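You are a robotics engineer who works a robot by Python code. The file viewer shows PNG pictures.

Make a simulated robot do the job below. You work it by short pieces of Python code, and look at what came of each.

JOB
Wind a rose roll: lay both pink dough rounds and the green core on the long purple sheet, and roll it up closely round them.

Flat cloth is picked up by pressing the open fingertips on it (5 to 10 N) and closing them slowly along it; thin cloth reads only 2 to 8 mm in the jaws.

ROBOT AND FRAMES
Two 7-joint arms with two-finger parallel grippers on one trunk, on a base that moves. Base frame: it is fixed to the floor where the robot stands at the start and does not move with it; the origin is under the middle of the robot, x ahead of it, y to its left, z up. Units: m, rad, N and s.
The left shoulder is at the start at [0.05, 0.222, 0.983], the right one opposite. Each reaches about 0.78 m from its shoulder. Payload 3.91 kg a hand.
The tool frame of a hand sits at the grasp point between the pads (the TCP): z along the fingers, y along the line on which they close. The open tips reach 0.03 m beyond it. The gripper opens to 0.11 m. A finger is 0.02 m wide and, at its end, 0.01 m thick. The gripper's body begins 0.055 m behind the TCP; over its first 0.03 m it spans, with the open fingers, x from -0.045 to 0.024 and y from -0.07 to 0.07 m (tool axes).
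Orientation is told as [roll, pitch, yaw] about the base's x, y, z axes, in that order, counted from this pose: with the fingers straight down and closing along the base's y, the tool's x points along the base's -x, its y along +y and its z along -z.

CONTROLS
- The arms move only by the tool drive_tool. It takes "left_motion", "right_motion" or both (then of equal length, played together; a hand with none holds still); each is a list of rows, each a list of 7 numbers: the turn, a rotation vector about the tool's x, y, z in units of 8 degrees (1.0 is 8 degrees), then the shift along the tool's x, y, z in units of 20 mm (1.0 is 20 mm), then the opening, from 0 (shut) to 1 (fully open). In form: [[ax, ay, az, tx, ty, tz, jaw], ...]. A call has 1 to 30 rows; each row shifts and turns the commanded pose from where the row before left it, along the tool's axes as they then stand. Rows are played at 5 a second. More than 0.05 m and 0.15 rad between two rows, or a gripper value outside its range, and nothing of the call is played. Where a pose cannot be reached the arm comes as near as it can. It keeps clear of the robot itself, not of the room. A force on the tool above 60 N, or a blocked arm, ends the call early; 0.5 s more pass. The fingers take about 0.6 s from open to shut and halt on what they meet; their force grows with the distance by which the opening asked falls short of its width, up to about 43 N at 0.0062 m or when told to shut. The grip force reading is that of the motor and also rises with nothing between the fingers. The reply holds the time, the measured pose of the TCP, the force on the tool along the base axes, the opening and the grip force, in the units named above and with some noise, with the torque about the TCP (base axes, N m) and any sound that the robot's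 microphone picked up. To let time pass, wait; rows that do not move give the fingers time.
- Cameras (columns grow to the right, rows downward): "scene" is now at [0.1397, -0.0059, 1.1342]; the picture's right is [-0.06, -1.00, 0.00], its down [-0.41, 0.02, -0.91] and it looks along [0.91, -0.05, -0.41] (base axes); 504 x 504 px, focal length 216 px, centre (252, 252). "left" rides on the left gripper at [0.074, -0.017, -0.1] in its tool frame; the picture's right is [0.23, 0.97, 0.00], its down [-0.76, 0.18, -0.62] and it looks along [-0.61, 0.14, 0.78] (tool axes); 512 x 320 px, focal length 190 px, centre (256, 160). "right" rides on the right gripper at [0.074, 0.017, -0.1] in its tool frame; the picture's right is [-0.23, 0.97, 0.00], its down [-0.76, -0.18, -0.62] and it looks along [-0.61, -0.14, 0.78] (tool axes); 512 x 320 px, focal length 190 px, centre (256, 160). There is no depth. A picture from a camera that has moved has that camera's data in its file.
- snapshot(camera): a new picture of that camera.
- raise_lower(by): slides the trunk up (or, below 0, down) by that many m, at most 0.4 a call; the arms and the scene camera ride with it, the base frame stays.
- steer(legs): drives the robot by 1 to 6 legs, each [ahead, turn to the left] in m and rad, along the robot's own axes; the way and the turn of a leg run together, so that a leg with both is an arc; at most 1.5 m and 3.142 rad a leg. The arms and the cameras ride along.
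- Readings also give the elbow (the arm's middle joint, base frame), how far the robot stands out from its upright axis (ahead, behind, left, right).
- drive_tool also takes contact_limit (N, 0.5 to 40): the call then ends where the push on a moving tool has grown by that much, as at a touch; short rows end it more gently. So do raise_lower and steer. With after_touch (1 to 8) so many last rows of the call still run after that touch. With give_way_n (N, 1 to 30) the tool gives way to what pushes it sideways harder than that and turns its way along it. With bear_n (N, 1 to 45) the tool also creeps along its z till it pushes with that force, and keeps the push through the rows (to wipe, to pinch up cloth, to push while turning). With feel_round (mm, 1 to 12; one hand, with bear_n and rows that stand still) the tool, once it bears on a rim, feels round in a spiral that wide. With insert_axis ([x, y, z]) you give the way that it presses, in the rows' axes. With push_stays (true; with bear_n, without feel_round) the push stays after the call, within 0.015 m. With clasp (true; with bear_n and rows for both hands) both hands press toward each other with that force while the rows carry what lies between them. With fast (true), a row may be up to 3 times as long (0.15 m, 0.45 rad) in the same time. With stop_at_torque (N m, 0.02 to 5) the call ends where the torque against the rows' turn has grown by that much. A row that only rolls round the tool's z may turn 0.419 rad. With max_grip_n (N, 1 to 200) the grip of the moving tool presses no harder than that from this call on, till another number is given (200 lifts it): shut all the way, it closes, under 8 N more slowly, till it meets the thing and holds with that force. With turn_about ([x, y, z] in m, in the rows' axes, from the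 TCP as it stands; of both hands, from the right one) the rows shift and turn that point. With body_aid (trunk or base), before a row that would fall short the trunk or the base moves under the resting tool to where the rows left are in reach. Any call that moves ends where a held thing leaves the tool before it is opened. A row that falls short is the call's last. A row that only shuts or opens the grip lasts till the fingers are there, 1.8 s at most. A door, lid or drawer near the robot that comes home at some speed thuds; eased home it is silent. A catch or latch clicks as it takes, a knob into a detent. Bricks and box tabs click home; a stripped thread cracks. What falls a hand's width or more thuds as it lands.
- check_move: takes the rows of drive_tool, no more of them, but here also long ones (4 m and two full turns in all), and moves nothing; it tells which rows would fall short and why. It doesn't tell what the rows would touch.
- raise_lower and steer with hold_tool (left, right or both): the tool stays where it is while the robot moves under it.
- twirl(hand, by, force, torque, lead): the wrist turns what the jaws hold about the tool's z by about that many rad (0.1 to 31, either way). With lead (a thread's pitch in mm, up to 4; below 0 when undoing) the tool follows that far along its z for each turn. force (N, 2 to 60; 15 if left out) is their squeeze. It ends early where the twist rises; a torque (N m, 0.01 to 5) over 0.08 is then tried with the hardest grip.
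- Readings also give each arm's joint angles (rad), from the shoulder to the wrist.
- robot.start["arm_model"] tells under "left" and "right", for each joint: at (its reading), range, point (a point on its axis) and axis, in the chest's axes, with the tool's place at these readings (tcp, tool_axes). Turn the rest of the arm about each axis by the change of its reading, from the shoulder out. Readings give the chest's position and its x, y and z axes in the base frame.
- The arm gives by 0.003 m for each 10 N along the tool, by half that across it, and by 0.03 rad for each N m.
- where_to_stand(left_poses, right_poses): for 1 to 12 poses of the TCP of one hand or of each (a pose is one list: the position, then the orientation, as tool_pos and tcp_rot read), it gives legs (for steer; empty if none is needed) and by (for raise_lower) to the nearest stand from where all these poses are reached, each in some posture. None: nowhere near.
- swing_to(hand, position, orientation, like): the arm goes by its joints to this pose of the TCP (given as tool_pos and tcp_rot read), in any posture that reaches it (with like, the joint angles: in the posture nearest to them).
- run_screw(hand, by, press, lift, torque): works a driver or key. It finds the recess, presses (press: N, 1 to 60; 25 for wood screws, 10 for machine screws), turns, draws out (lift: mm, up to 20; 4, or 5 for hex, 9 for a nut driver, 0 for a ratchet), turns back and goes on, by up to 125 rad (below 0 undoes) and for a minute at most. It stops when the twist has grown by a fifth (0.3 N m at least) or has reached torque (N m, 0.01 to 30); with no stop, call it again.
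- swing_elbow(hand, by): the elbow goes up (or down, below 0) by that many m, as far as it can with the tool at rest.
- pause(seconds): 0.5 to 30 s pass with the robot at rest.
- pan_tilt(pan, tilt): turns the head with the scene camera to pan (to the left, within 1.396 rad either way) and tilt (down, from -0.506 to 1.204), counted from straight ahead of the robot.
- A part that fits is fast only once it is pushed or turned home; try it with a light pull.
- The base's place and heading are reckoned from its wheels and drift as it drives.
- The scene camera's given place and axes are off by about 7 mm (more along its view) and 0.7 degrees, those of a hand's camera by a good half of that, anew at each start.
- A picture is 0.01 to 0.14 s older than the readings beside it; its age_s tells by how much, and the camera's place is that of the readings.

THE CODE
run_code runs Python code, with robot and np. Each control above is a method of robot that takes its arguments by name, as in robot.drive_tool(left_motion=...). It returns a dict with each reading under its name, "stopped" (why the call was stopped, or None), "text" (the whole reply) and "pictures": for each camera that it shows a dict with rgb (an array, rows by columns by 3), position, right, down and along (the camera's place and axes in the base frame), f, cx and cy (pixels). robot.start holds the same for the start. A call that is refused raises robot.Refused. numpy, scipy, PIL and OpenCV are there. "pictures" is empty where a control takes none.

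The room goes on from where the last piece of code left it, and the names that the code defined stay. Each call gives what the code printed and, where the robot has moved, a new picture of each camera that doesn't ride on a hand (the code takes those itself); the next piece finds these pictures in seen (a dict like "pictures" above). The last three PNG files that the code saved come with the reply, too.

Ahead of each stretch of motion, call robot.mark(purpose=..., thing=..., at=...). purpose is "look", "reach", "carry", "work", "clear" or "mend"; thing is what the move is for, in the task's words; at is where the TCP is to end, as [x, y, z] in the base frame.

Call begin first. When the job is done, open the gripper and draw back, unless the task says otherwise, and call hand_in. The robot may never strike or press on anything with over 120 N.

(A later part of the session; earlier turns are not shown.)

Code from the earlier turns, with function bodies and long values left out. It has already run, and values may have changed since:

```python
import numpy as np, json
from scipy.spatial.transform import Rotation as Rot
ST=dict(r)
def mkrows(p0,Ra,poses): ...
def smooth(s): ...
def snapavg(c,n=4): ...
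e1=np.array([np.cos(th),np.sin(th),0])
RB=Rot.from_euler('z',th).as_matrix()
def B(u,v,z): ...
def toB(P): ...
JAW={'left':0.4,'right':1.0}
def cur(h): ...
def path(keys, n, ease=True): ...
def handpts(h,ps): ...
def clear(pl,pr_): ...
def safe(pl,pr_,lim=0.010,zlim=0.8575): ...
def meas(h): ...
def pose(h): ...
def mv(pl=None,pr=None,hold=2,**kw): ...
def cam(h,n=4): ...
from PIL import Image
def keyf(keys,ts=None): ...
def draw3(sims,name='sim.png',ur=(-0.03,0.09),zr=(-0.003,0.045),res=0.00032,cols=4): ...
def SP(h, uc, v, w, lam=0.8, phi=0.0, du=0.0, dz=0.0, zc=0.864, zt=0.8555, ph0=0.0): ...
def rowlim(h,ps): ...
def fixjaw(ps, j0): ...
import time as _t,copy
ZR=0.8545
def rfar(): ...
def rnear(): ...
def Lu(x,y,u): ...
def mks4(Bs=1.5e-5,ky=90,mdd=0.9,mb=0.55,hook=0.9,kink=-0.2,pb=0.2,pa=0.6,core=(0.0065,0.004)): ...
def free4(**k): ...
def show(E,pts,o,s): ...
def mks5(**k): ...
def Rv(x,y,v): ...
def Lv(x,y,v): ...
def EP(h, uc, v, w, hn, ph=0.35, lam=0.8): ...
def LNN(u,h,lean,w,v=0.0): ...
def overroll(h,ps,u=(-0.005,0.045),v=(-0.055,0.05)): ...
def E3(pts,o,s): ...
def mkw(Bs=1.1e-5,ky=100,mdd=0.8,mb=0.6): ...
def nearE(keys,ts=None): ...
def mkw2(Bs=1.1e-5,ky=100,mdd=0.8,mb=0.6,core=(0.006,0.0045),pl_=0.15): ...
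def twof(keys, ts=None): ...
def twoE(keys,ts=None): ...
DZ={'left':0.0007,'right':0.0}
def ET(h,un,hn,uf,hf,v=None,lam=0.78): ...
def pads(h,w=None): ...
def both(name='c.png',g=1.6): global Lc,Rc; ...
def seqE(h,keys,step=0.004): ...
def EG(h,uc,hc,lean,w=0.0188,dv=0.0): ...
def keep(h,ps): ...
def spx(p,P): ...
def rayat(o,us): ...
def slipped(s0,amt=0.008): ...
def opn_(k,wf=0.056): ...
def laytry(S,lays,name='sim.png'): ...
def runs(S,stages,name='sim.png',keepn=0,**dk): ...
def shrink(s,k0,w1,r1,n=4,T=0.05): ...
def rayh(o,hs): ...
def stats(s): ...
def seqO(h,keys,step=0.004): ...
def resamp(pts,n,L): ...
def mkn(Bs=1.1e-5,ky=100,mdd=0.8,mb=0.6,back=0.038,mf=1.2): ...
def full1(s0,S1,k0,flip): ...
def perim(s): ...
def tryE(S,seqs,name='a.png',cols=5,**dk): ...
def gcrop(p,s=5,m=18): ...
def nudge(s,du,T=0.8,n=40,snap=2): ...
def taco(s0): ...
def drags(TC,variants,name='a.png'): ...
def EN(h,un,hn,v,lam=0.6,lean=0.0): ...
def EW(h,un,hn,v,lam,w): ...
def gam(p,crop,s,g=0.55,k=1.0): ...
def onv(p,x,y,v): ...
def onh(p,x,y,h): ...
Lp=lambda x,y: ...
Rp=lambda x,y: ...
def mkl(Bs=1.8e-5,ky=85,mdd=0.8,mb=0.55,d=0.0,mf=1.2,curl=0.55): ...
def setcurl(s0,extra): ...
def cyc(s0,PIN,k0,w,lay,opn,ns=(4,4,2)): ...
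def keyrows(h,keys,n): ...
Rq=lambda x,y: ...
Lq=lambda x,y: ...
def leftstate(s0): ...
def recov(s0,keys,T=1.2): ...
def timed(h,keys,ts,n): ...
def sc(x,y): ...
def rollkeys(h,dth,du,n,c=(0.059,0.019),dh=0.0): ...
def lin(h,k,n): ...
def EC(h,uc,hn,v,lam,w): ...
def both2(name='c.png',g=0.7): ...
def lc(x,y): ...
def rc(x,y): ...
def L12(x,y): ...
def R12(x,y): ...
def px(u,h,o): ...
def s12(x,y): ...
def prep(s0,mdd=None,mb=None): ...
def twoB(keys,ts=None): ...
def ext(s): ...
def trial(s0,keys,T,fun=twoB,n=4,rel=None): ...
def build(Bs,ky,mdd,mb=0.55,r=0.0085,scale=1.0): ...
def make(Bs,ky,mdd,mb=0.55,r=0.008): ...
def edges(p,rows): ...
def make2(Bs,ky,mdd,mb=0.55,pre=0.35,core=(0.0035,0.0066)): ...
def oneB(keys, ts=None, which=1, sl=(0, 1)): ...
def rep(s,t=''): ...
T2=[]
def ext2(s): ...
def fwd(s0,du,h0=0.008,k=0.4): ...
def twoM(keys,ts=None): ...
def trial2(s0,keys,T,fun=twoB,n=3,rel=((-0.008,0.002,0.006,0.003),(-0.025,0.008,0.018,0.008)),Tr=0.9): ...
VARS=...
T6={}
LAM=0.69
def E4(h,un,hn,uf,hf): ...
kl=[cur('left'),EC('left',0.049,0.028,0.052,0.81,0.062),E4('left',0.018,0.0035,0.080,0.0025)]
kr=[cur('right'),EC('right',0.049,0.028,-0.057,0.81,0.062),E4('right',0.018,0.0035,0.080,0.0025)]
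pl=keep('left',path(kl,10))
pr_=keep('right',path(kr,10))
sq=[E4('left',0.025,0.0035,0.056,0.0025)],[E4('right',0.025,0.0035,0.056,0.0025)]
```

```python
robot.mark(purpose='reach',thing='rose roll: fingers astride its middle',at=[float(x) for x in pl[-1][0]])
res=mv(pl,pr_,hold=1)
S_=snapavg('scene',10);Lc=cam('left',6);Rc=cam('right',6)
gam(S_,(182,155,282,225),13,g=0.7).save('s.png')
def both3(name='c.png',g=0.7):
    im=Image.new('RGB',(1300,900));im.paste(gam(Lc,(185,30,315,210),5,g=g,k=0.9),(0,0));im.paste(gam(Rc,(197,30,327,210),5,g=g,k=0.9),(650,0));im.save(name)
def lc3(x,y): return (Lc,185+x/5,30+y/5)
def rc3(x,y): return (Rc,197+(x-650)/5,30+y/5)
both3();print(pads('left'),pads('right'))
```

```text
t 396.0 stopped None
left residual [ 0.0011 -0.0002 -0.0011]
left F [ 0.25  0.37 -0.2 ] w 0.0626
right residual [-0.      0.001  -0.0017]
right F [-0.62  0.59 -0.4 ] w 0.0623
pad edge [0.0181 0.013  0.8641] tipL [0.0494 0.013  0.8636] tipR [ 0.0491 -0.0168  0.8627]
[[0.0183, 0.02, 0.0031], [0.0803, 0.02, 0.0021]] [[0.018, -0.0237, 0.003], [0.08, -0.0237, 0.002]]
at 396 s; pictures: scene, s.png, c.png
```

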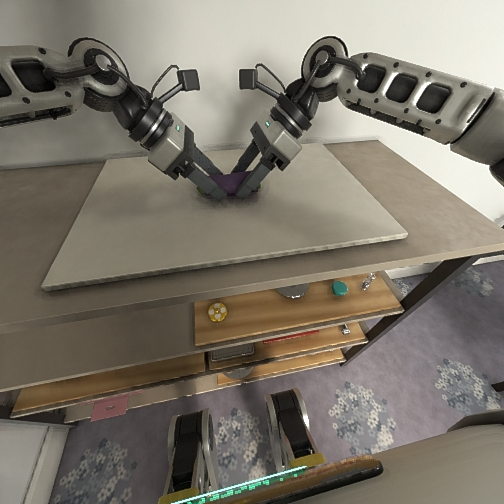

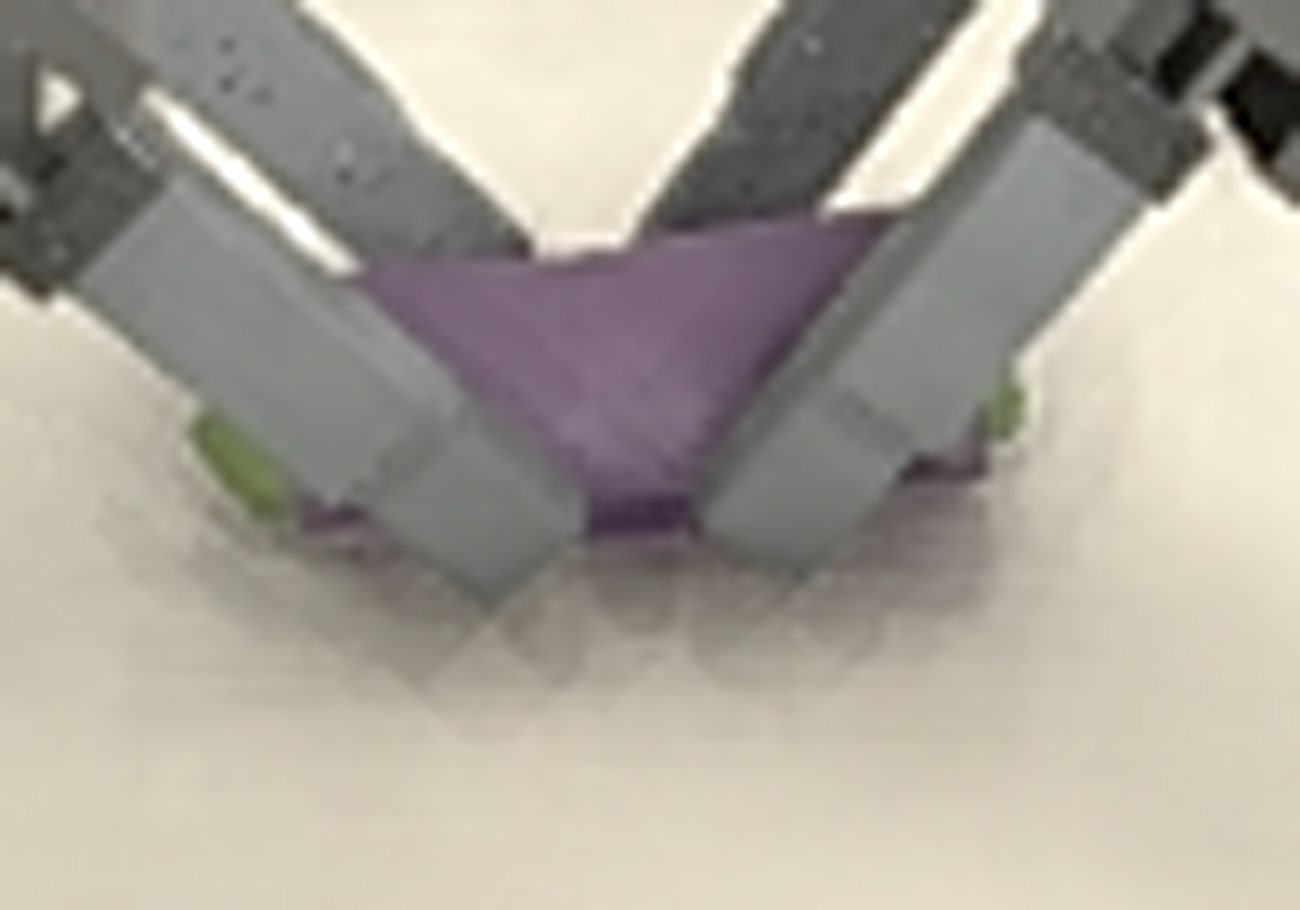

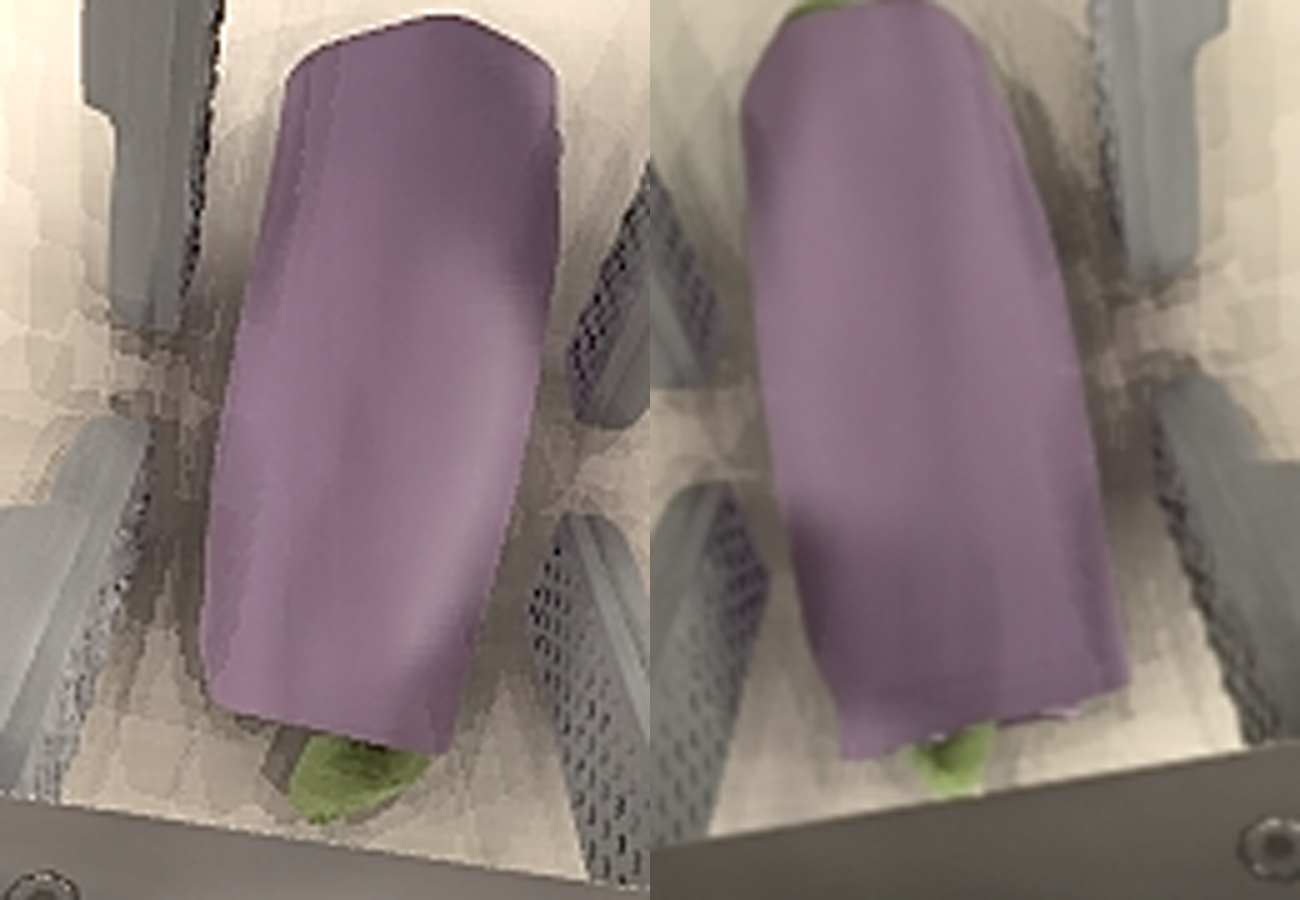

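```python
KQ=np.array([(0.018,0.0035,0.080,0.0025),(0.018,0.0035,0.068,0.003),(0.021,0.0035,0.061,0.003),(0.025,0.0035,0.057,0.0026)])
wq=KQ[:,2]-KQ[:,0];ts=np.linspace(0,wq[0]-wq[-1],9)[1:]
ks_=[[np.interp(t,wq[0]-wq,KQ[:,i]) for i in range(4)] for t in ts]
pl=[E4('left',*k) for k in ks_];pr_=[E4('right',*k) for k in ks_]
print([round(p[2]*0.11,4) for p in pl])
safe(pl,pr_,0.008,0.8550)
robot.mark(purpose='work',thing='rose roll: firm it round the core',at=[float(x) for x in pl[-1][0]])
res=mv(pl,pr_,hold=3,max_grip_n=8)
print({k:v for k,v in res.items() if 'grip' in k})
S_=snapavg('scene',10);Lc=cam('left',6);Rc=cam('right',6)
gam(S_,(182,155,282,225),13,g=0.7).save('s.png')
both3();print(pads('left'),pads('right'))
```

```text
[np.float64(0.0583), np.float64(0.0545), np.float64(0.0508), np.float64(0.047), np.float64(0.0433), np.float64(0.0395), np.float64(0.0358), np.float64(0.032)]
clearance 0.0147 lowest 0.8562 every row is in reach
t 398.4 stopped None
left residual [-0.0021 -0.0002 -0.0015]
left F [0.39 0.41 0.35] w 0.032
right residual [-0.0002  0.0001  0.0009]
right F [ 0.22 -0.05  0.59] w 0.0301
pad edge [0.0245 0.013  0.8639] tipL [0.0405 0.013  0.8635] tipR [ 0.041  -0.017   0.8636]
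{'left_gripper_force': 0.8, 'right_gripper_force': 0.8}
[[0.0243, 0.02, 0.003], [0.0563, 0.02, 0.0021]] [[0.0249, -0.024, 0.0038], [0.0569, -0.0239, 0.0029]]
at 398 s; pictures: scene, s.png, c.png
```

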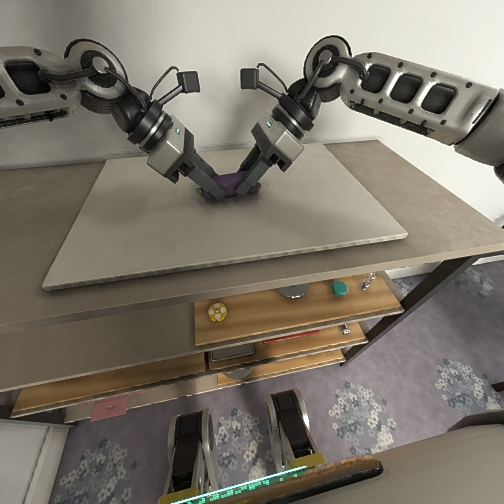

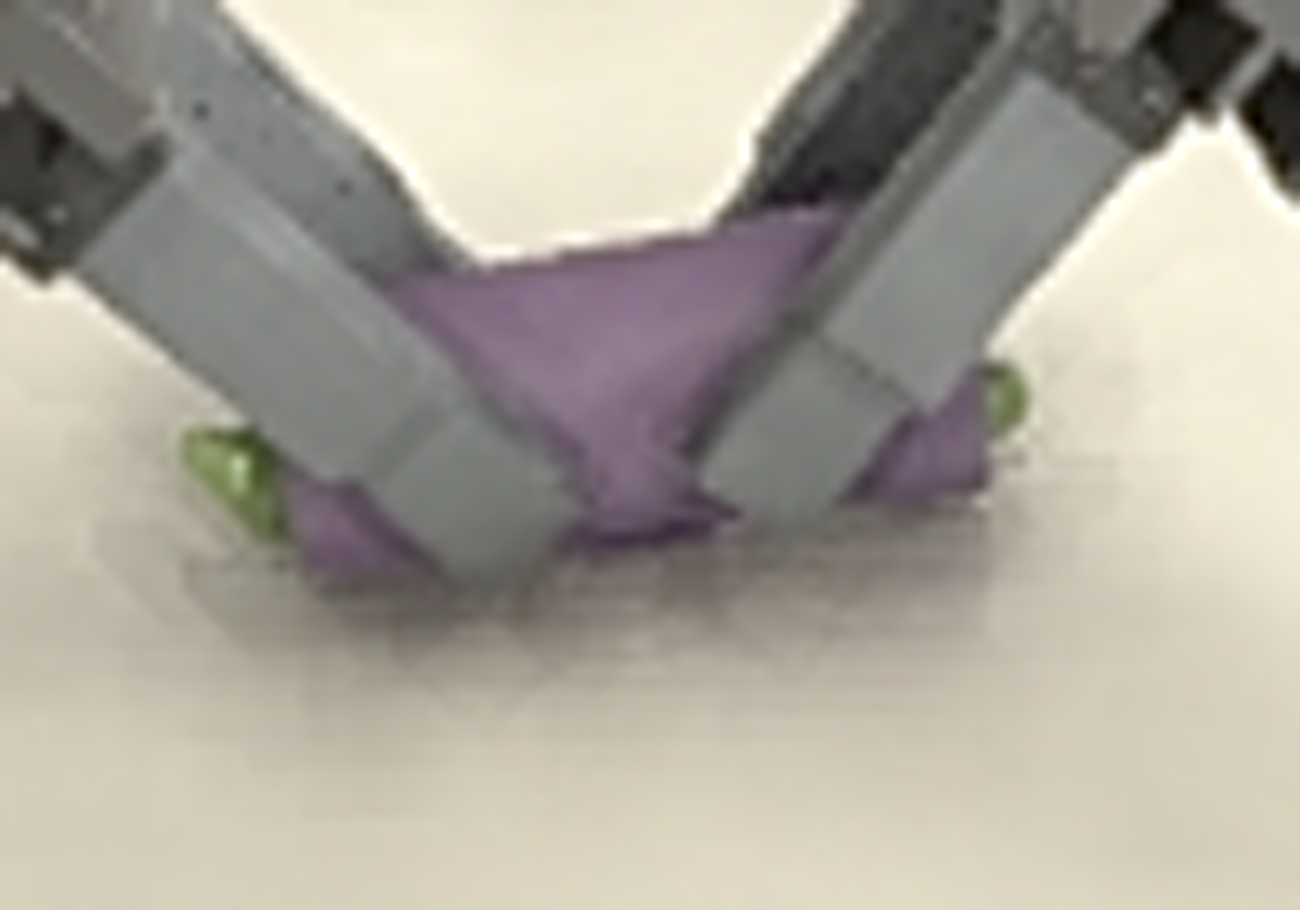

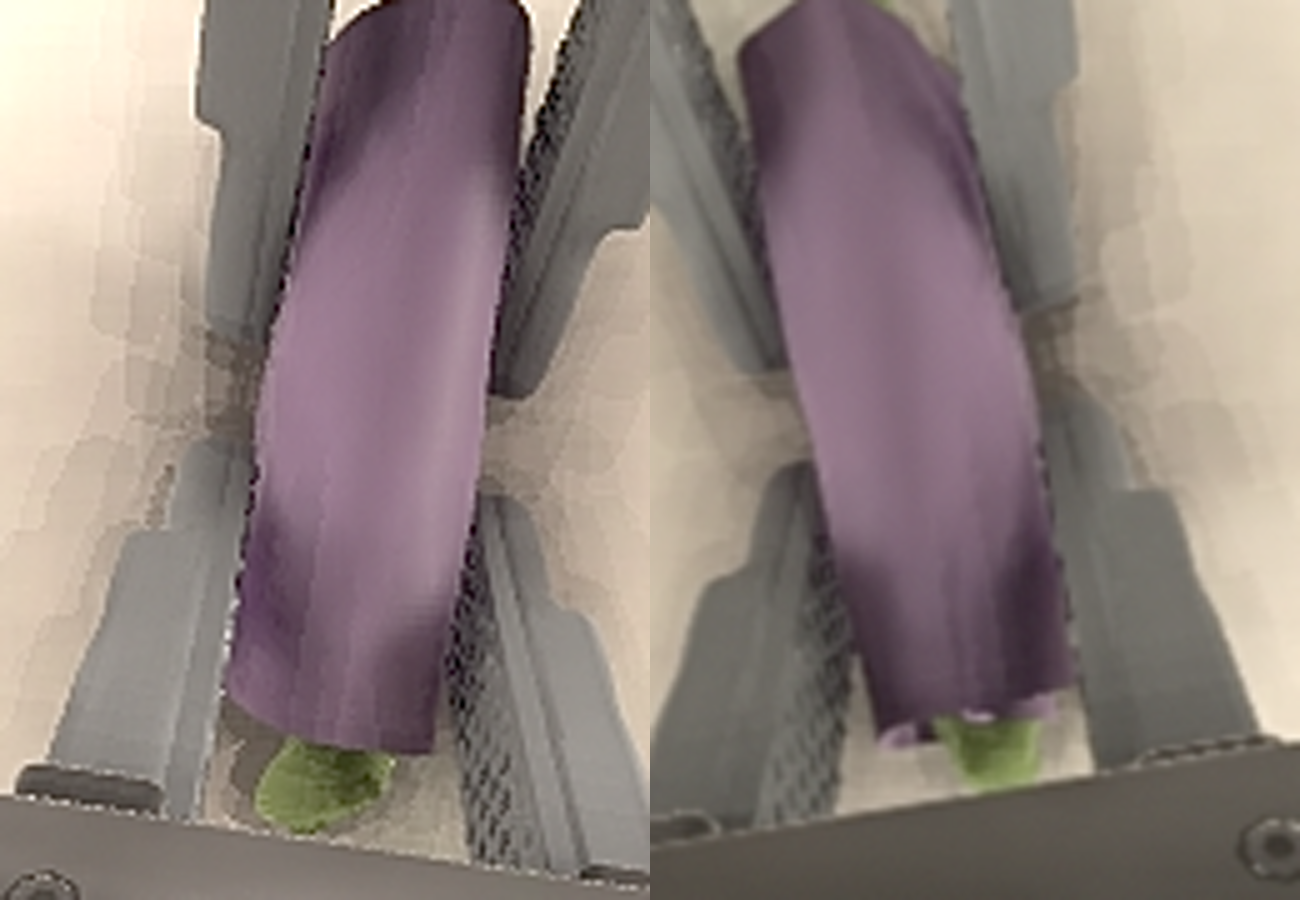

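```python
im=Image.new('RGB',(1300,1000));im.paste(gam(Lc,(185,0,315,200),5,g=0.7,k=0.9),(0,0));im.paste(gam(Rc,(197,0,327,200),5,g=0.7,k=0.9),(650,0));im.save('c.png')
def topedge(p,v,cols):
    a=np.array(p['rgb'],float);m=((a[...,0]+a[...,2])/2-a[...,1])/(a.mean(2)+10);out=[]
    for c in cols:
        k=np.nonzero(m[:90,c]>0.10)[0]
        if len(k): out.append(onv(p,c+0.5,k[0],v))
    return out
print(topedge(Lc,-0.049,range(246,296,4)))
print(topedge(Rc,0.046,range(212,262,4)))
for nm,(x,y) in dict(top=(600,248),topL=(420,278),topR=(800,205),wall=(630,528),tip=(620,547),wL=(330,572),wR=(930,497)).items():
    print(nm,rayh(sc(x,y),[0.002,0.005,0.01,0.03,0.04]))
```

```text
[(0.0597, 0.0039), (0.0599, 0.0287), (0.0608, 0.0521), (0.0558, 0.0379), (0.0536, 0.0408), (0.0514, 0.0427), (0.0492, 0.0446), (0.0468, 0.0456), (0.0445, 0.0466), (0.0421, 0.0476), (0.0396, 0.0479), (0.0361, 0.0457), (0.028, 0.0321)]
[(0.029, 0.0294), (0.0329, 0.0319), (0.0363, 0.0334), (0.0394, 0.034), (0.0423, 0.0346), (0.0445, 0.0327), (0.0465, 0.0298), (0.0486, 0.0268), (0.0506, 0.0227), (0.0522, 0.0162), (0.0544, 0.0114), (0.0551, -0.0045)]
top [[0.1092, -0.0054, 0.002], [0.1038, -0.005, 0.005], [0.0947, -0.0043, 0.01], [0.0583, -0.0017, 0.03], [0.0401, -0.0004, 0.04]]
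topL [[0.1052, 0.0248, 0.002], [0.0998, 0.0248, 0.005], [0.0908, 0.0248, 0.01], [0.0548, 0.0249, 0.03], [0.0367, 0.025, 0.04]]
topR [[0.117, -0.0404, 0.002], [0.1114, -0.0396, 0.005], [0.1022, -0.0382, 0.01], [0.0652, -0.0327, 0.03], [0.0466, -0.0299, 0.04]]
wall [[0.0282, -0.0003, 0.002], [0.0238, 0.0, 0.005], [0.0164, 0.0006, 0.01], [-0.0133, 0.0028, 0.03], [-0.0281, 0.0038, 0.04]]
tip [[0.0237, 0.0017, 0.002], [0.0193, 0.002, 0.005], [0.012, 0.0025, 0.01], [-0.0173, 0.0046, 0.03], [-0.0319, 0.0056, 0.04]]
wL [[0.0255, 0.0438, 0.002], [0.021, 0.0436, 0.005], [0.0137, 0.0432, 0.01], [-0.0157, 0.0417, 0.03], [-0.0305, 0.041, 0.04]]
wR [[0.0278, -0.0454, 0.002], [0.0233, -0.0445, 0.005], [0.0159, -0.043, 0.01], [-0.0137, -0.0371, 0.03], [-0.0285, -0.0341, 0.04]]
at 398 s; pictures: c.png
```

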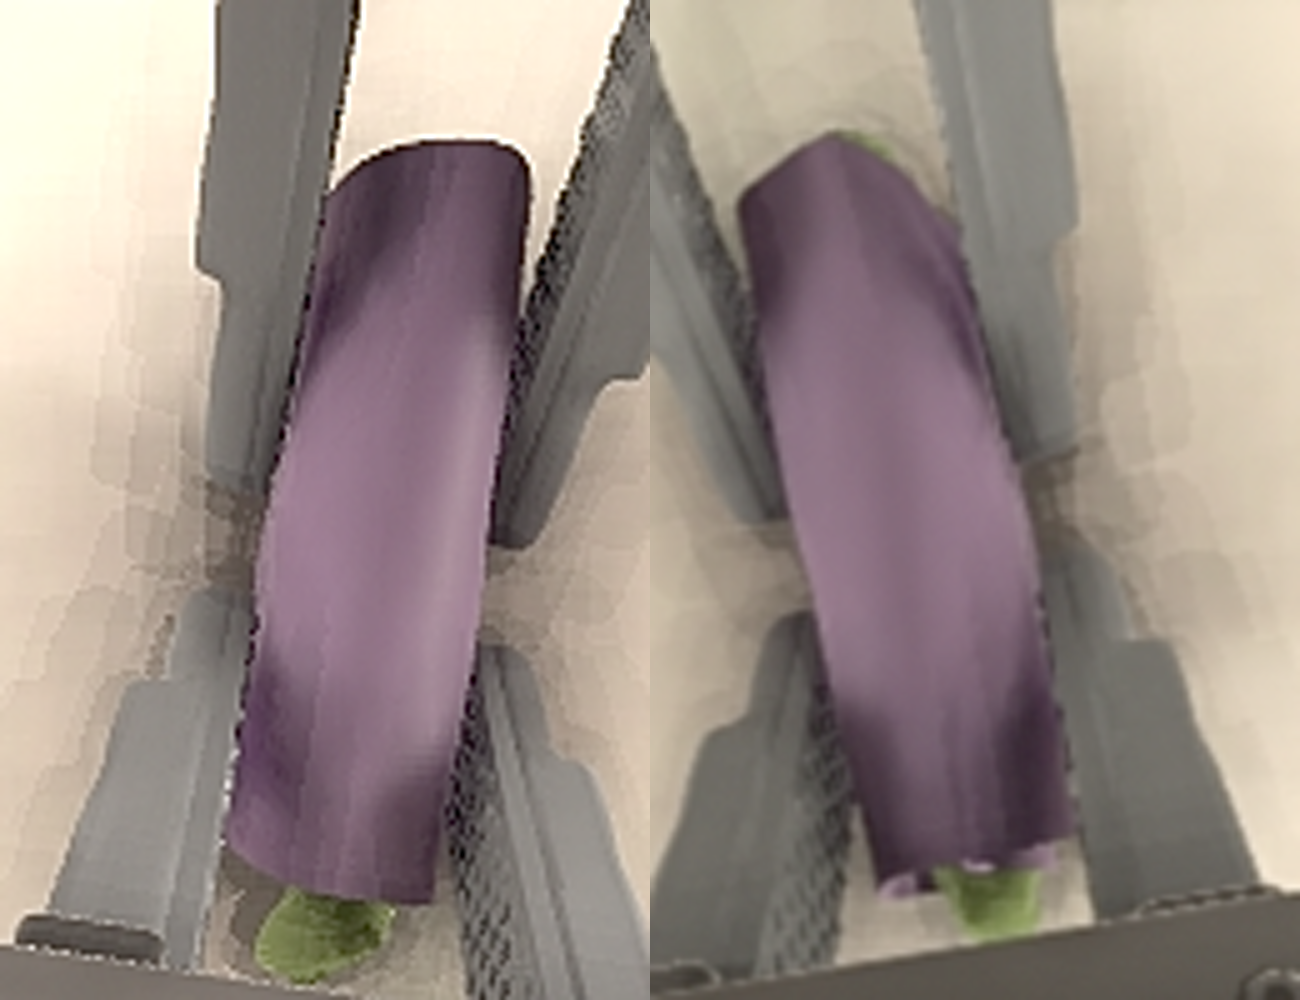

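```python
T7={}
base=[]
for s0 in (T2[0],T2[2]):
    s=copy.deepcopy(s0);s.cores=np.array([(0.0025,0.0058),(0.002,0.0062)]);s.run(lambda x:[],0.3,0);rep(s,'base');base.append(s)
K0=[(0.018,0.005,0.080,0.004),(0.018,0.005,0.068,0.0045),(0.021,0.005,0.061,0.0045),(0.025,0.005,0.057,0.004)]
for nm,K in {'w32':K0,'w27':K0+[(0.0255,0.005,0.0525,0.004)],'w27dn':K0+[(0.0255,0.0035,0.0525,0.002)]}.items():
    for i,s0 in enumerate(base):
        print(nm,i);T7[nm,i]=trial2(s0,K,1.3,Tr=0.7,n=2)
draw3(list(T7.values()),ur=(0.0,0.085),zr=(-0.003,0.043),cols=4)
```

```text
base turns 550 w 0.0470 top 0.0306 rmax 0.0304 rmean 0.0194 tip [0.026  0.0009] P 0.124 ext [0.025 0.074] core (0.0426+0.0127j)
base turns 556 w 0.0447 top 0.0307 rmax 0.0288 rmean 0.0189 tip [0.0259 0.0009] P 0.124 ext [0.0238 0.0706] core (0.0408+0.0127j)
w32 0
 held turns 612 w 0.0388 top 0.0354 rmax 0.0257 rmean 0.0163 tip [0.0202 0.0012] P 0.1232 ext [0.0192 0.06  ] core (0.0362+0.0125j)
 free turns 607 w 0.0404 top 0.0322 rmax 0.0261 rmean 0.0168 tip [0.0198 0.001 ] P 0.122 ext [0.0188 0.0612] core (0.036+0.0128j)
w32 1
 held turns 604 w 0.0381 top 0.0358 rmax 0.0254 rmean 0.0165 tip [0.0213 0.0009] P 0.1227 ext [0.0203 0.0604] core (0.0364+0.0126j)
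 free turns 589 w 0.0415 top 0.0324 rmax 0.0267 rmean 0.0176 tip [0.0207 0.001 ] P 0.1238 ext [0.0197 0.0632] core (0.0361+0.0128j)
w27 0
 held turns 603 w 0.0380 top 0.0372 rmax 0.0237 rmean 0.0158 tip [0.0182 0.0013] P 0.123 ext [0.0172 0.0572] core (0.0363+0.0138j)
 free turns 610 w 0.0400 top 0.0326 rmax 0.0257 rmean 0.0167 tip [0.0169 0.001 ] P 0.1237 ext [0.0159 0.0579] core (0.0338+0.0134j)
w27 1
 held turns 578 w 0.0354 top 0.0370 rmax 0.0267 rmean 0.0161 tip [0.0217 0.0009] P 0.1225 ext [0.0207 0.0581] core (0.0369+0.0182j)
 free turns 581 w 0.0382 top 0.0344 rmax 0.0293 rmean 0.0174 tip [0.0211 0.0008] P 0.1243 ext [0.0188 0.059 ] core (0.0318+0.0148j)
w27dn 0
 held turns 591 w 0.0375 top 0.0357 rmax 0.0253 rmean 0.0156 tip [0.0198 0.0011] P 0.1231 ext [0.0188 0.0583] core (0.0358+0.0137j)
 free turns 603 w 0.0393 top 0.0327 rmax 0.0274 rmean 0.0167 tip [0.0186 0.0009] P 0.1233 ext [0.0176 0.0589] core (0.0338+0.0137j)
w27dn 1
 held turns 580 w 0.0353 top 0.0359 rmax 0.0265 rmean 0.0158 tip [0.022  0.0009] P 0.12 ext [0.021  0.0583] core (0.0367+0.0167j)
 free turns 581 w 0.0384 top 0.0343 rmax 0.0300 rmean 0.0174 tip [0.0217 0.0008] P 0.1237 ext [0.0187 0.0591] core (0.0311+0.0141j)
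at 398 s; pictures: sim.png
```

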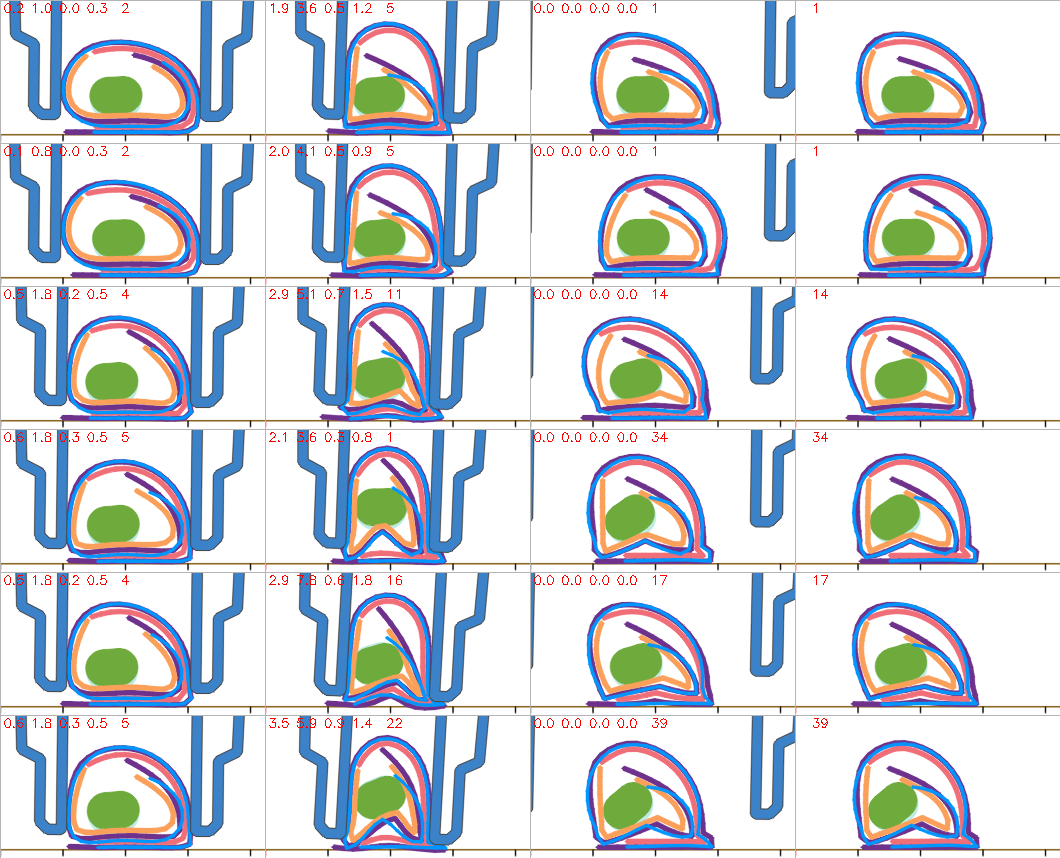

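```python
KO=np.array([(0.0247,0.0035,0.0567,0.0026),(0.015,0.0045,0.058,0.003),(0.011,0.006,0.066,0.005),(0.010,0.007,0.075,0.007)])
wq=KO[:,2]-KO[:,0];ts=np.linspace(0,wq[-1]-wq[0],9)[1:]
ks_=[[np.interp(t,wq-wq[0],KO[:,i]) for i in range(4)] for t in ts]
pl=[E4('left',*k) for k in ks_];pr_=[E4('right',*k) for k in ks_]
print([round(p[2]*0.11,4) for p in pl])
safe(pl,pr_,0.008,0.8550)
robot.mark(purpose='clear',thing='rose roll: let go',at=[float(x) for x in pl[-1][0]])
res=mv(pl,pr_,hold=3)
S_=snapavg('scene',10);Lc=cam('left',6);Rc=cam('right',6)
gam(S_,(182,155,282,225),13,g=0.7).save('s.png')
both3();print(pads('left'),pads('right'))
```

```text
[np.float64(0.0361), np.float64(0.0403), np.float64(0.0444), np.float64(0.0485), np.float64(0.0526), np.float64(0.0568), np.float64(0.0609), np.float64(0.065)]
clearance 0.0147 lowest 0.8563 every row is in reach
t 400.6 stopped None
left residual [-0.0006  0.0009 -0.0007]
left F [ 0.24  0.13 -0.25] w 0.0649
right residual [-0.001   0.0003 -0.0008]
right F [-0.02  0.15  0.16] w 0.0648
pad edge [0.0098 0.0133 0.8678] tipL [0.0423 0.0133 0.8677] tipR [ 0.0422 -0.017   0.8669]
[[0.0098, 0.0203, 0.0068], [0.0748, 0.0203, 0.0067]] [[0.0097, -0.0239, 0.0067], [0.0747, -0.024, 0.0067]]
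at 401 s; pictures: scene, s.png, c.png
```

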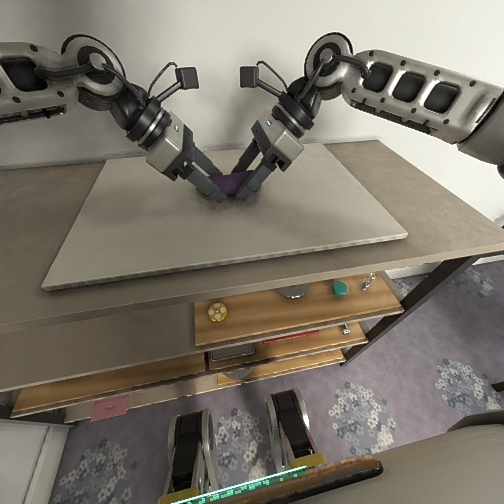

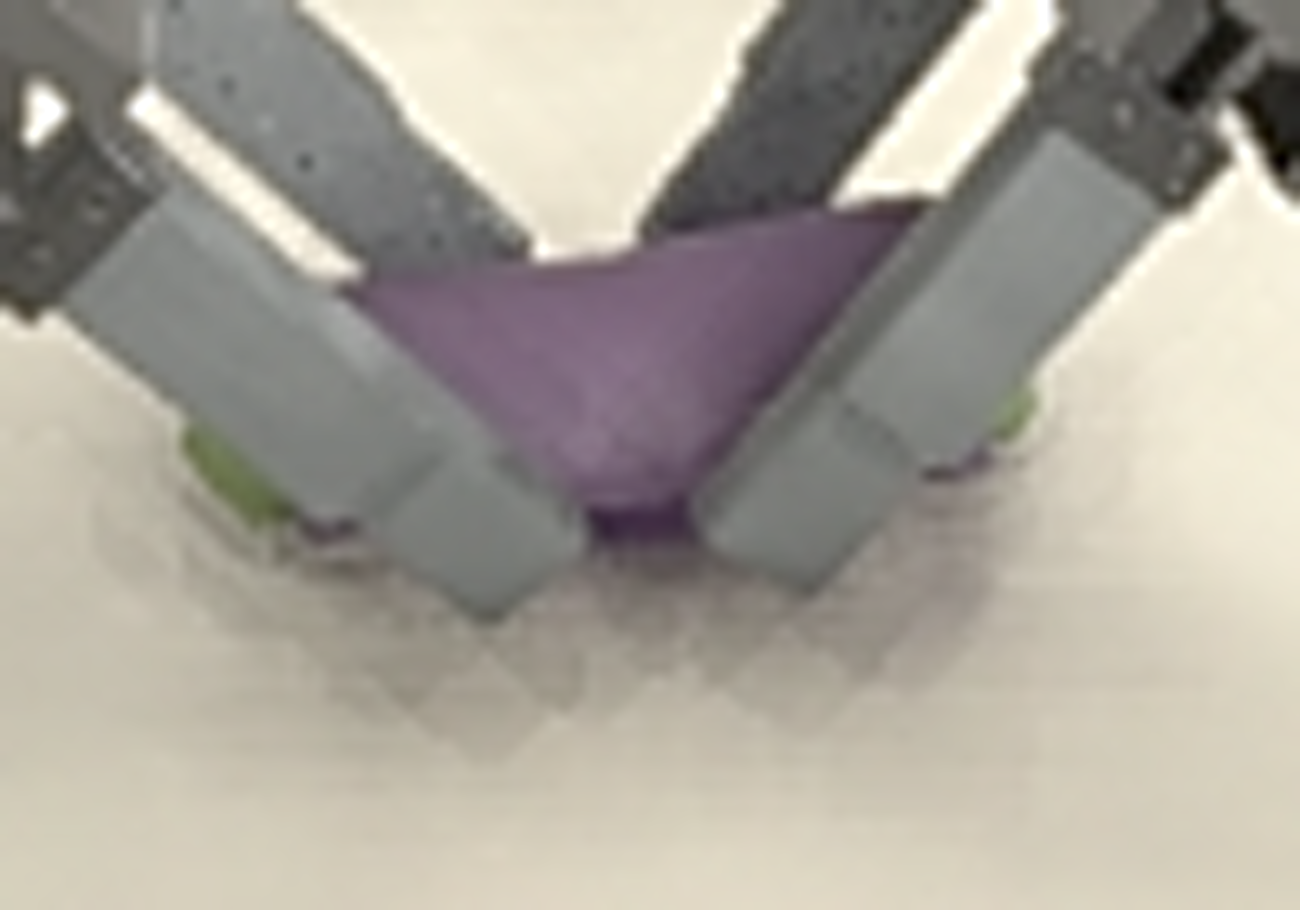

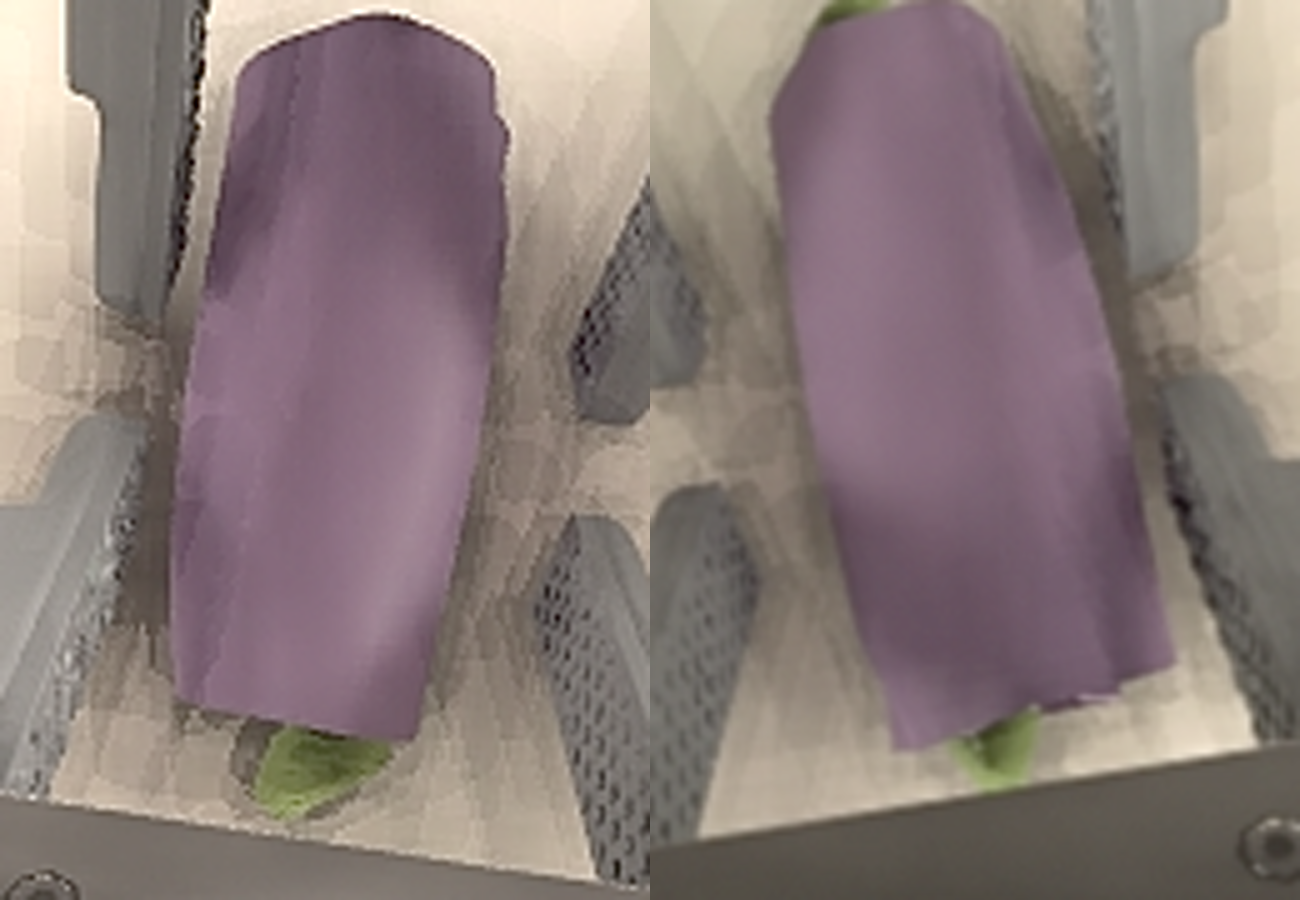

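```python
def outline(p,rows,hh=0.013,c0=195,c1=320):
    a=np.array(p['rgb'],float);m=((a[...,0]+a[...,2])/2-a[...,1])/(a.mean(2)+10);out=[]
    for r in rows:
        x=m[r];c=256;lo=c;hi=c
        while x[lo-1]>0.08: lo-=1
        while x[hi+1]>0.08: hi+=1
        out.append(sorted([onh(p,lo,r+.5,hh),onh(p,hi+1,r+.5,hh)]))
    return out
for p in (Lc,Rc):
    for q in outline(p,range(55,165,15)): print(q,round(q[1][0]-q[0][0],4))
    print()
for nm,(x,y) in dict(top=(600,255),wall=(630,508),tip=(630,540)).items():
    print(nm,rayh(sc(x,y),[0.002,0.005,0.01,0.03,0.04]))
print(rayh(lc3(290,820),[0.01]),rayh(lc3(390,750),[0.01]),rayh(lc3(258,790),[0.01]),rayh(rc3(950,740),[0.01]),rayh(rc3(1037,720),[0.01]))
```

```text
[(0.0298, -0.057), (0.074, -0.0449)] 0.0442
[(0.0275, -0.0446), (0.074, -0.0324)] 0.0465
[(0.0252, -0.0322), (0.0733, -0.0202)] 0.0481
[(0.0246, -0.0195), (0.0741, -0.0077)] 0.0495
[(0.024, -0.0068), (0.0734, 0.0044)] 0.0494
[(0.0242, 0.006), (0.072, 0.0162)] 0.0478
[(0.0245, 0.0188), (0.0705, 0.028)] 0.046
[(0.0255, 0.0315), (0.0675, 0.0395)] 0.042

[(0.0264, 0.0459), (0.0678, 0.0347)] 0.0414
[(0.0258, 0.0338), (0.0708, 0.0221)] 0.045
[(0.0252, 0.0217), (0.0724, 0.01)] 0.0472
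[(0.0238, 0.0098), (0.0725, -0.0016)] 0.0487
[(0.024, -0.0024), (0.0733, -0.0134)] 0.0493
[(0.0242, -0.0145), (0.0726, -0.0248)] 0.0484
[(0.0252, -0.0268), (0.0727, -0.0363)] 0.0475
[(0.0261, -0.039), (0.0728, -0.0477)] 0.0467

top [[0.1068, -0.0052, 0.002], [0.1014, -0.0048, 0.005], [0.0924, -0.0042, 0.01], [0.0562, -0.0016, 0.03], [0.0381, -0.0003, 0.04]]
wall [[0.0333, -0.001, 0.002], [0.0288, -0.0007, 0.005], [0.0212, -0.0001, 0.01], [-0.0088, 0.0021, 0.03], [-0.0239, 0.0032, 0.04]]
tip [[0.0251, -0.0, 0.002], [0.0207, 0.0003, 0.005], [0.0134, 0.0008, 0.01], [-0.016, 0.003, 0.03], [-0.0307, 0.0041, 0.04]]
[[0.0436, 0.0628, 0.01]] [[0.0294, 0.0487, 0.01]] [[0.0497, 0.0588, 0.01]] [[0.0364, -0.055, 0.01]] [[0.0505, -0.0543, 0.01]]
at 401 s; pictures: none, as the robot has not moved
```

```python
def SPT(h,uc,hc,v,lam=1.33,w=0.11,roll=1.0,side=1):
    # one finger as a flat pusher; roll=0: closing along u (as before), roll=1: closing upright. (uc,v,hc): middle of that fingertip
    R_a=SP(h,0,0,0,lam=lam)[1]
    best=None
    for sg in (1,-1):
        Rf=R_a@Rot.from_rotvec([0,0,sg*np.pi/2]).as_matrix()
        if (Rf[:,0]@e1)*side<0: best=sg;Rfull=Rf
    s_=-np.sign(Rfull[2,1]);Rm=R_a@Rot.from_rotvec([0,0,best*roll*np.pi/2]).as_matrix()
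    return (B(uc,v,ZR+DZ[h]+hc)-Rm@np.array([0,s_*(w/2+0.005),0.03]),Rm,w/0.11)
for h,v in (('left',0.075),('right',-0.078)):
    for side in (1,-1):
        for lam in (1.33,1.2):
            a=SPT(h,0.044,0.012,v,lam=lam,side=side);b=SPT(h,0.044,0.012,v-np.sign(v)*0.04,lam=lam,side=side)
            p0=cur(h);up=(p0[0]-0.06*p0[1][:,2],p0[1],p0[2])
            rows=mkrows(*pose(h),[up,a,b]);t=robot.check_move(**{h+'_motion':rows})['text']
            hp=toB(handpts(h,a));print(h,side,lam,'low',(hp[:,2].min()-ZR).round(4),'umax',hp[:,0].max().round(3),t[:260])
print({k:np.round(v,2) for k,v in ST.items() if 'joint' in k or 'elbow' in k})
for h in ('left','right'): print([np.round(j['range'],2).tolist() for j in robot.start['arm_model'][h]['joints']] if 'joints' in robot.start['arm_model'][h] else robot.start['arm_model'][h].keys())
```

```text
left 1 1.33 low 0.006 umax 0.089 every row is in reach
left 1 1.2 low 0.008 umax 0.089 every row is in reach
left -1 1.33 low 0.006 umax 0.144 every row is in reach
left -1 1.2 low 0.008 umax 0.144 every row is in reach
right 1 1.33 low 0.0053 umax 0.089 every row is in reach
right 1 1.2 low 0.0073 umax 0.089 every row is in reach
right -1 1.33 low 0.0053 umax 0.144 every row is in reach
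right -1 1.2 low 0.0073 umax 0.144 every row is in reach
{'left_joint angles': array([ 1.78,  0.46, -1.7 ,  1.47, -0.94,  1.  , -0.72]), 'left_elbow': array([0.52, 0.24, 1.04]), 'right_joint angles': array([ 1.58,  0.71, -1.42,  1.56, -1.11,  1.21, -0.76]), 'right_elbow': array([ 0.61, -0.5 ,  0.99]), "left joints allow a turn about the tool's z of": array([ 2.44, -4.36]), "right joints allow a turn about the tool's z of": array([ 4.36, -2.27])}
dict_keys(['at', 'range', 'point', 'axis', 'slides', 'tcp', 'tool_axes'])
dict_keys(['at', 'range', 'point', 'axis', 'slides', 'tcp', 'tool_axes'])
at 401 s; pictures: scene
```

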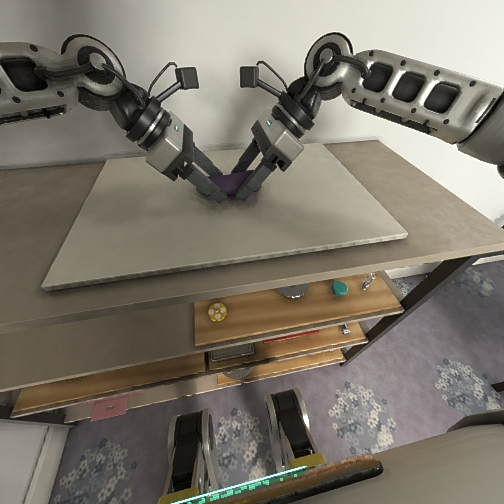

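```python
def tipof(h):
    a=SPT(h,0,0,0,lam=LAM,w=0.065,roll=0.0);p,Rm=pose(h);d=(p-a[0])@RB;return d
print(tipof('left'),tipof('right'))
def sptrows(h,keys,ts,n,ease=0.5):
    f=keyf(keys,ts);return [SPT(h,*[f(x)[i] for i in (0,1,2)],lam=f(x)[3],w=f(x)[4],roll=f(x)[5]) for x in ((1-ease)*t+ease*smooth(t) for t in np.arange(1,n+1)/n)]
def rolldist(h,ps):
    out=[]
    for q in ps:
        b=toB(handpts(h,q))-[0,0,ZR];d=np.maximum(np.maximum(np.array([0.024,-0.066,-1])-b,b-np.array([0.074,0.064,0.035])),0);out.append((round(float(np.linalg.norm(d,axis=1).min()),3),round(float(b[:,2].min()),3)))
    return out
PP={}
for h,sg,uc,hc,v1 in (('left',1,0.042,0.0105,0.074),('right',-1,0.0435,0.0085,-0.076)):
    d=tipof(h);u0,v0,h0=d[0],d[1],d[2]
    keys=[(u0,h0,v0,LAM,0.065,0),(u0,h0+0.028,v0+sg*0.026,0.76,0.068,0.02),(u0+(uc-u0)*0.25,0.052,sg*0.072,0.93,0.082,0.25),(u0+(uc-u0)*0.7,0.042,sg*0.092,1.12,0.10,0.62),(uc,0.022,sg*0.090,1.24,0.11,0.92),(uc,hc,v1,1.27,0.11,1.0)]
    PP[h]=fixjaw(sptrows(h,keys,[0,0.2,0.42,0.63,0.83,1.0],21,0.3),JAW[h]);print(h,rowlim(h,PP[h]),rolldist(h,PP[h]))
pl,pr_=PP['left'],PP['right']
safe(pl,pr_,0.008,0.8560)
```

```text
[0.0048 0.0133 0.0125] [ 0.0047 -0.017   0.0125]
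left (np.float64(0.171), np.float64(0.0092)) [(0.001, 0.013), (0.001, 0.019), (0.001, 0.026), (0.002, 0.031), (0.005, 0.035), (0.01, 0.038), (0.012, 0.041), (0.013, 0.043), (0.017, 0.044), (0.021, 0.043), (0.026, 0.04), (0.028, 0.037), (0.028, 0.034), (0.027, 0.03), (0.025, 0.023), (0.024, 0.02), (0.024, 0.016), (0.022, 0.013), (0.018, 0.01), (0.013, 0.008), (0.009, 0.006)]
right (np.float64(0.171), np.float64(0.0085)) [(0.001, 0.012), (0.001, 0.019), (0.001, 0.025), (0.002, 0.03), (0.004, 0.034), (0.01, 0.038), (0.012, 0.04), (0.012, 0.042), (0.015, 0.043), (0.019, 0.042), (0.023, 0.039), (0.026, 0.036), (0.026, 0.033), (0.024, 0.029), (0.023, 0.023), (0.022, 0.019), (0.022, 0.015), (0.02, 0.012), (0.016, 0.009), (0.013, 0.006), (0.009, 0.003)]
clearance 0.0237 lowest 0.858 every row is in reach
at 401 s; pictures: scene
```

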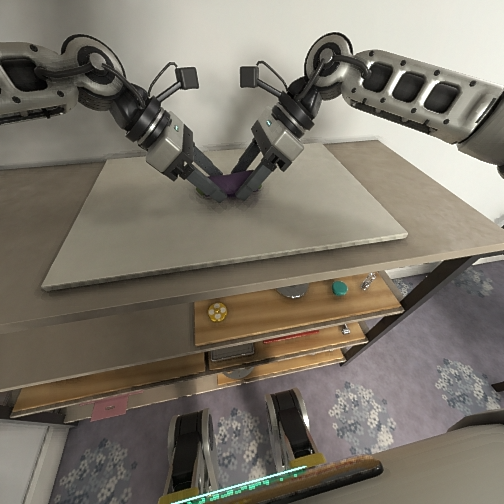

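```python
for h,sg,uc,hc,v1 in (('left',1,0.042,0.0105,0.074),('right',-1,0.0435,0.009,-0.076)):
    d=tipof(h);u0,v0,h0=d[0],d[1],d[2]
    keys=[(u0,h0,v0,LAM,0.065,0),(u0+0.001,h0+0.028,v0+sg*0.026,0.78,0.070,0.03),(u0+(uc-u0)*0.25,0.052,sg*0.070,0.94,0.084,0.27),(u0+(uc-u0)*0.7,0.042,sg*0.090,1.11,0.10,0.60),(uc,0.022,sg*0.088,1.23,0.11,0.90),(uc,hc,v1,1.27,0.11,1.0)]
    PP[h]=fixjaw(sptrows(h,keys,[0,0.17,0.39,0.62,0.84,1.0],23,0.2),JAW[h]);print(h,rowlim(h,PP[h]),rolldist(h,PP[h])[:8])
pl,pr_=PP['left'],PP['right']
assert max(rowlim('left',pl)[0],rowlim('right',pr_)[0])<0.149
safe(pl,pr_,0.008,0.8560)
robot.mark(purpose='mend',thing='green core: bring one fingertip level with each of its ends',at=[float(x) for x in pl[-1][0]])
res=mv(pl,pr_,hold=2)
S_=snapavg('scene',10);Lc=cam('left',6);Rc=cam('right',6)
gam(S_,(172,150,292,230),11,g=0.7).save('s.png')
im=Image.new('RGB',(1024,1280));im.paste(gam(Lc,(0,0,512,320),2,g=0.7,k=0.9),(0,0));im.paste(gam(Rc,(0,0,512,320),2,g=0.7,k=0.9),(0,640));im.save('c.png')
```

```text
left (np.float64(0.118), np.float64(0.0094)) [(0.001, 0.014), (0.002, 0.021), (0.003, 0.028), (0.006, 0.033), (0.009, 0.036), (0.011, 0.039), (0.011, 0.041), (0.012, 0.043)]
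right (np.float64(0.118), np.float64(0.0095)) [(0.001, 0.013), (0.002, 0.021), (0.003, 0.027), (0.006, 0.032), (0.009, 0.035), (0.011, 0.038), (0.011, 0.041), (0.011, 0.042)]
clearance 0.0263 lowest 0.8585 every row is in reach
t 405.8 stopped None
left residual [0.0017 0.0003 0.0005]
left F [-0.05 -0.21 -0.16] w 0.11
right residual [ 0.0022 -0.0005 -0.0002]
right F [-0.16  0.   -0.16] w 0.11
pad edge [0.0425 0.0727 0.8706] tipL [0.0425 0.0563 0.9231] tipR [ 0.0442 -0.0584  0.9207]
at 406 s; pictures: scene, s.png, c.png
```

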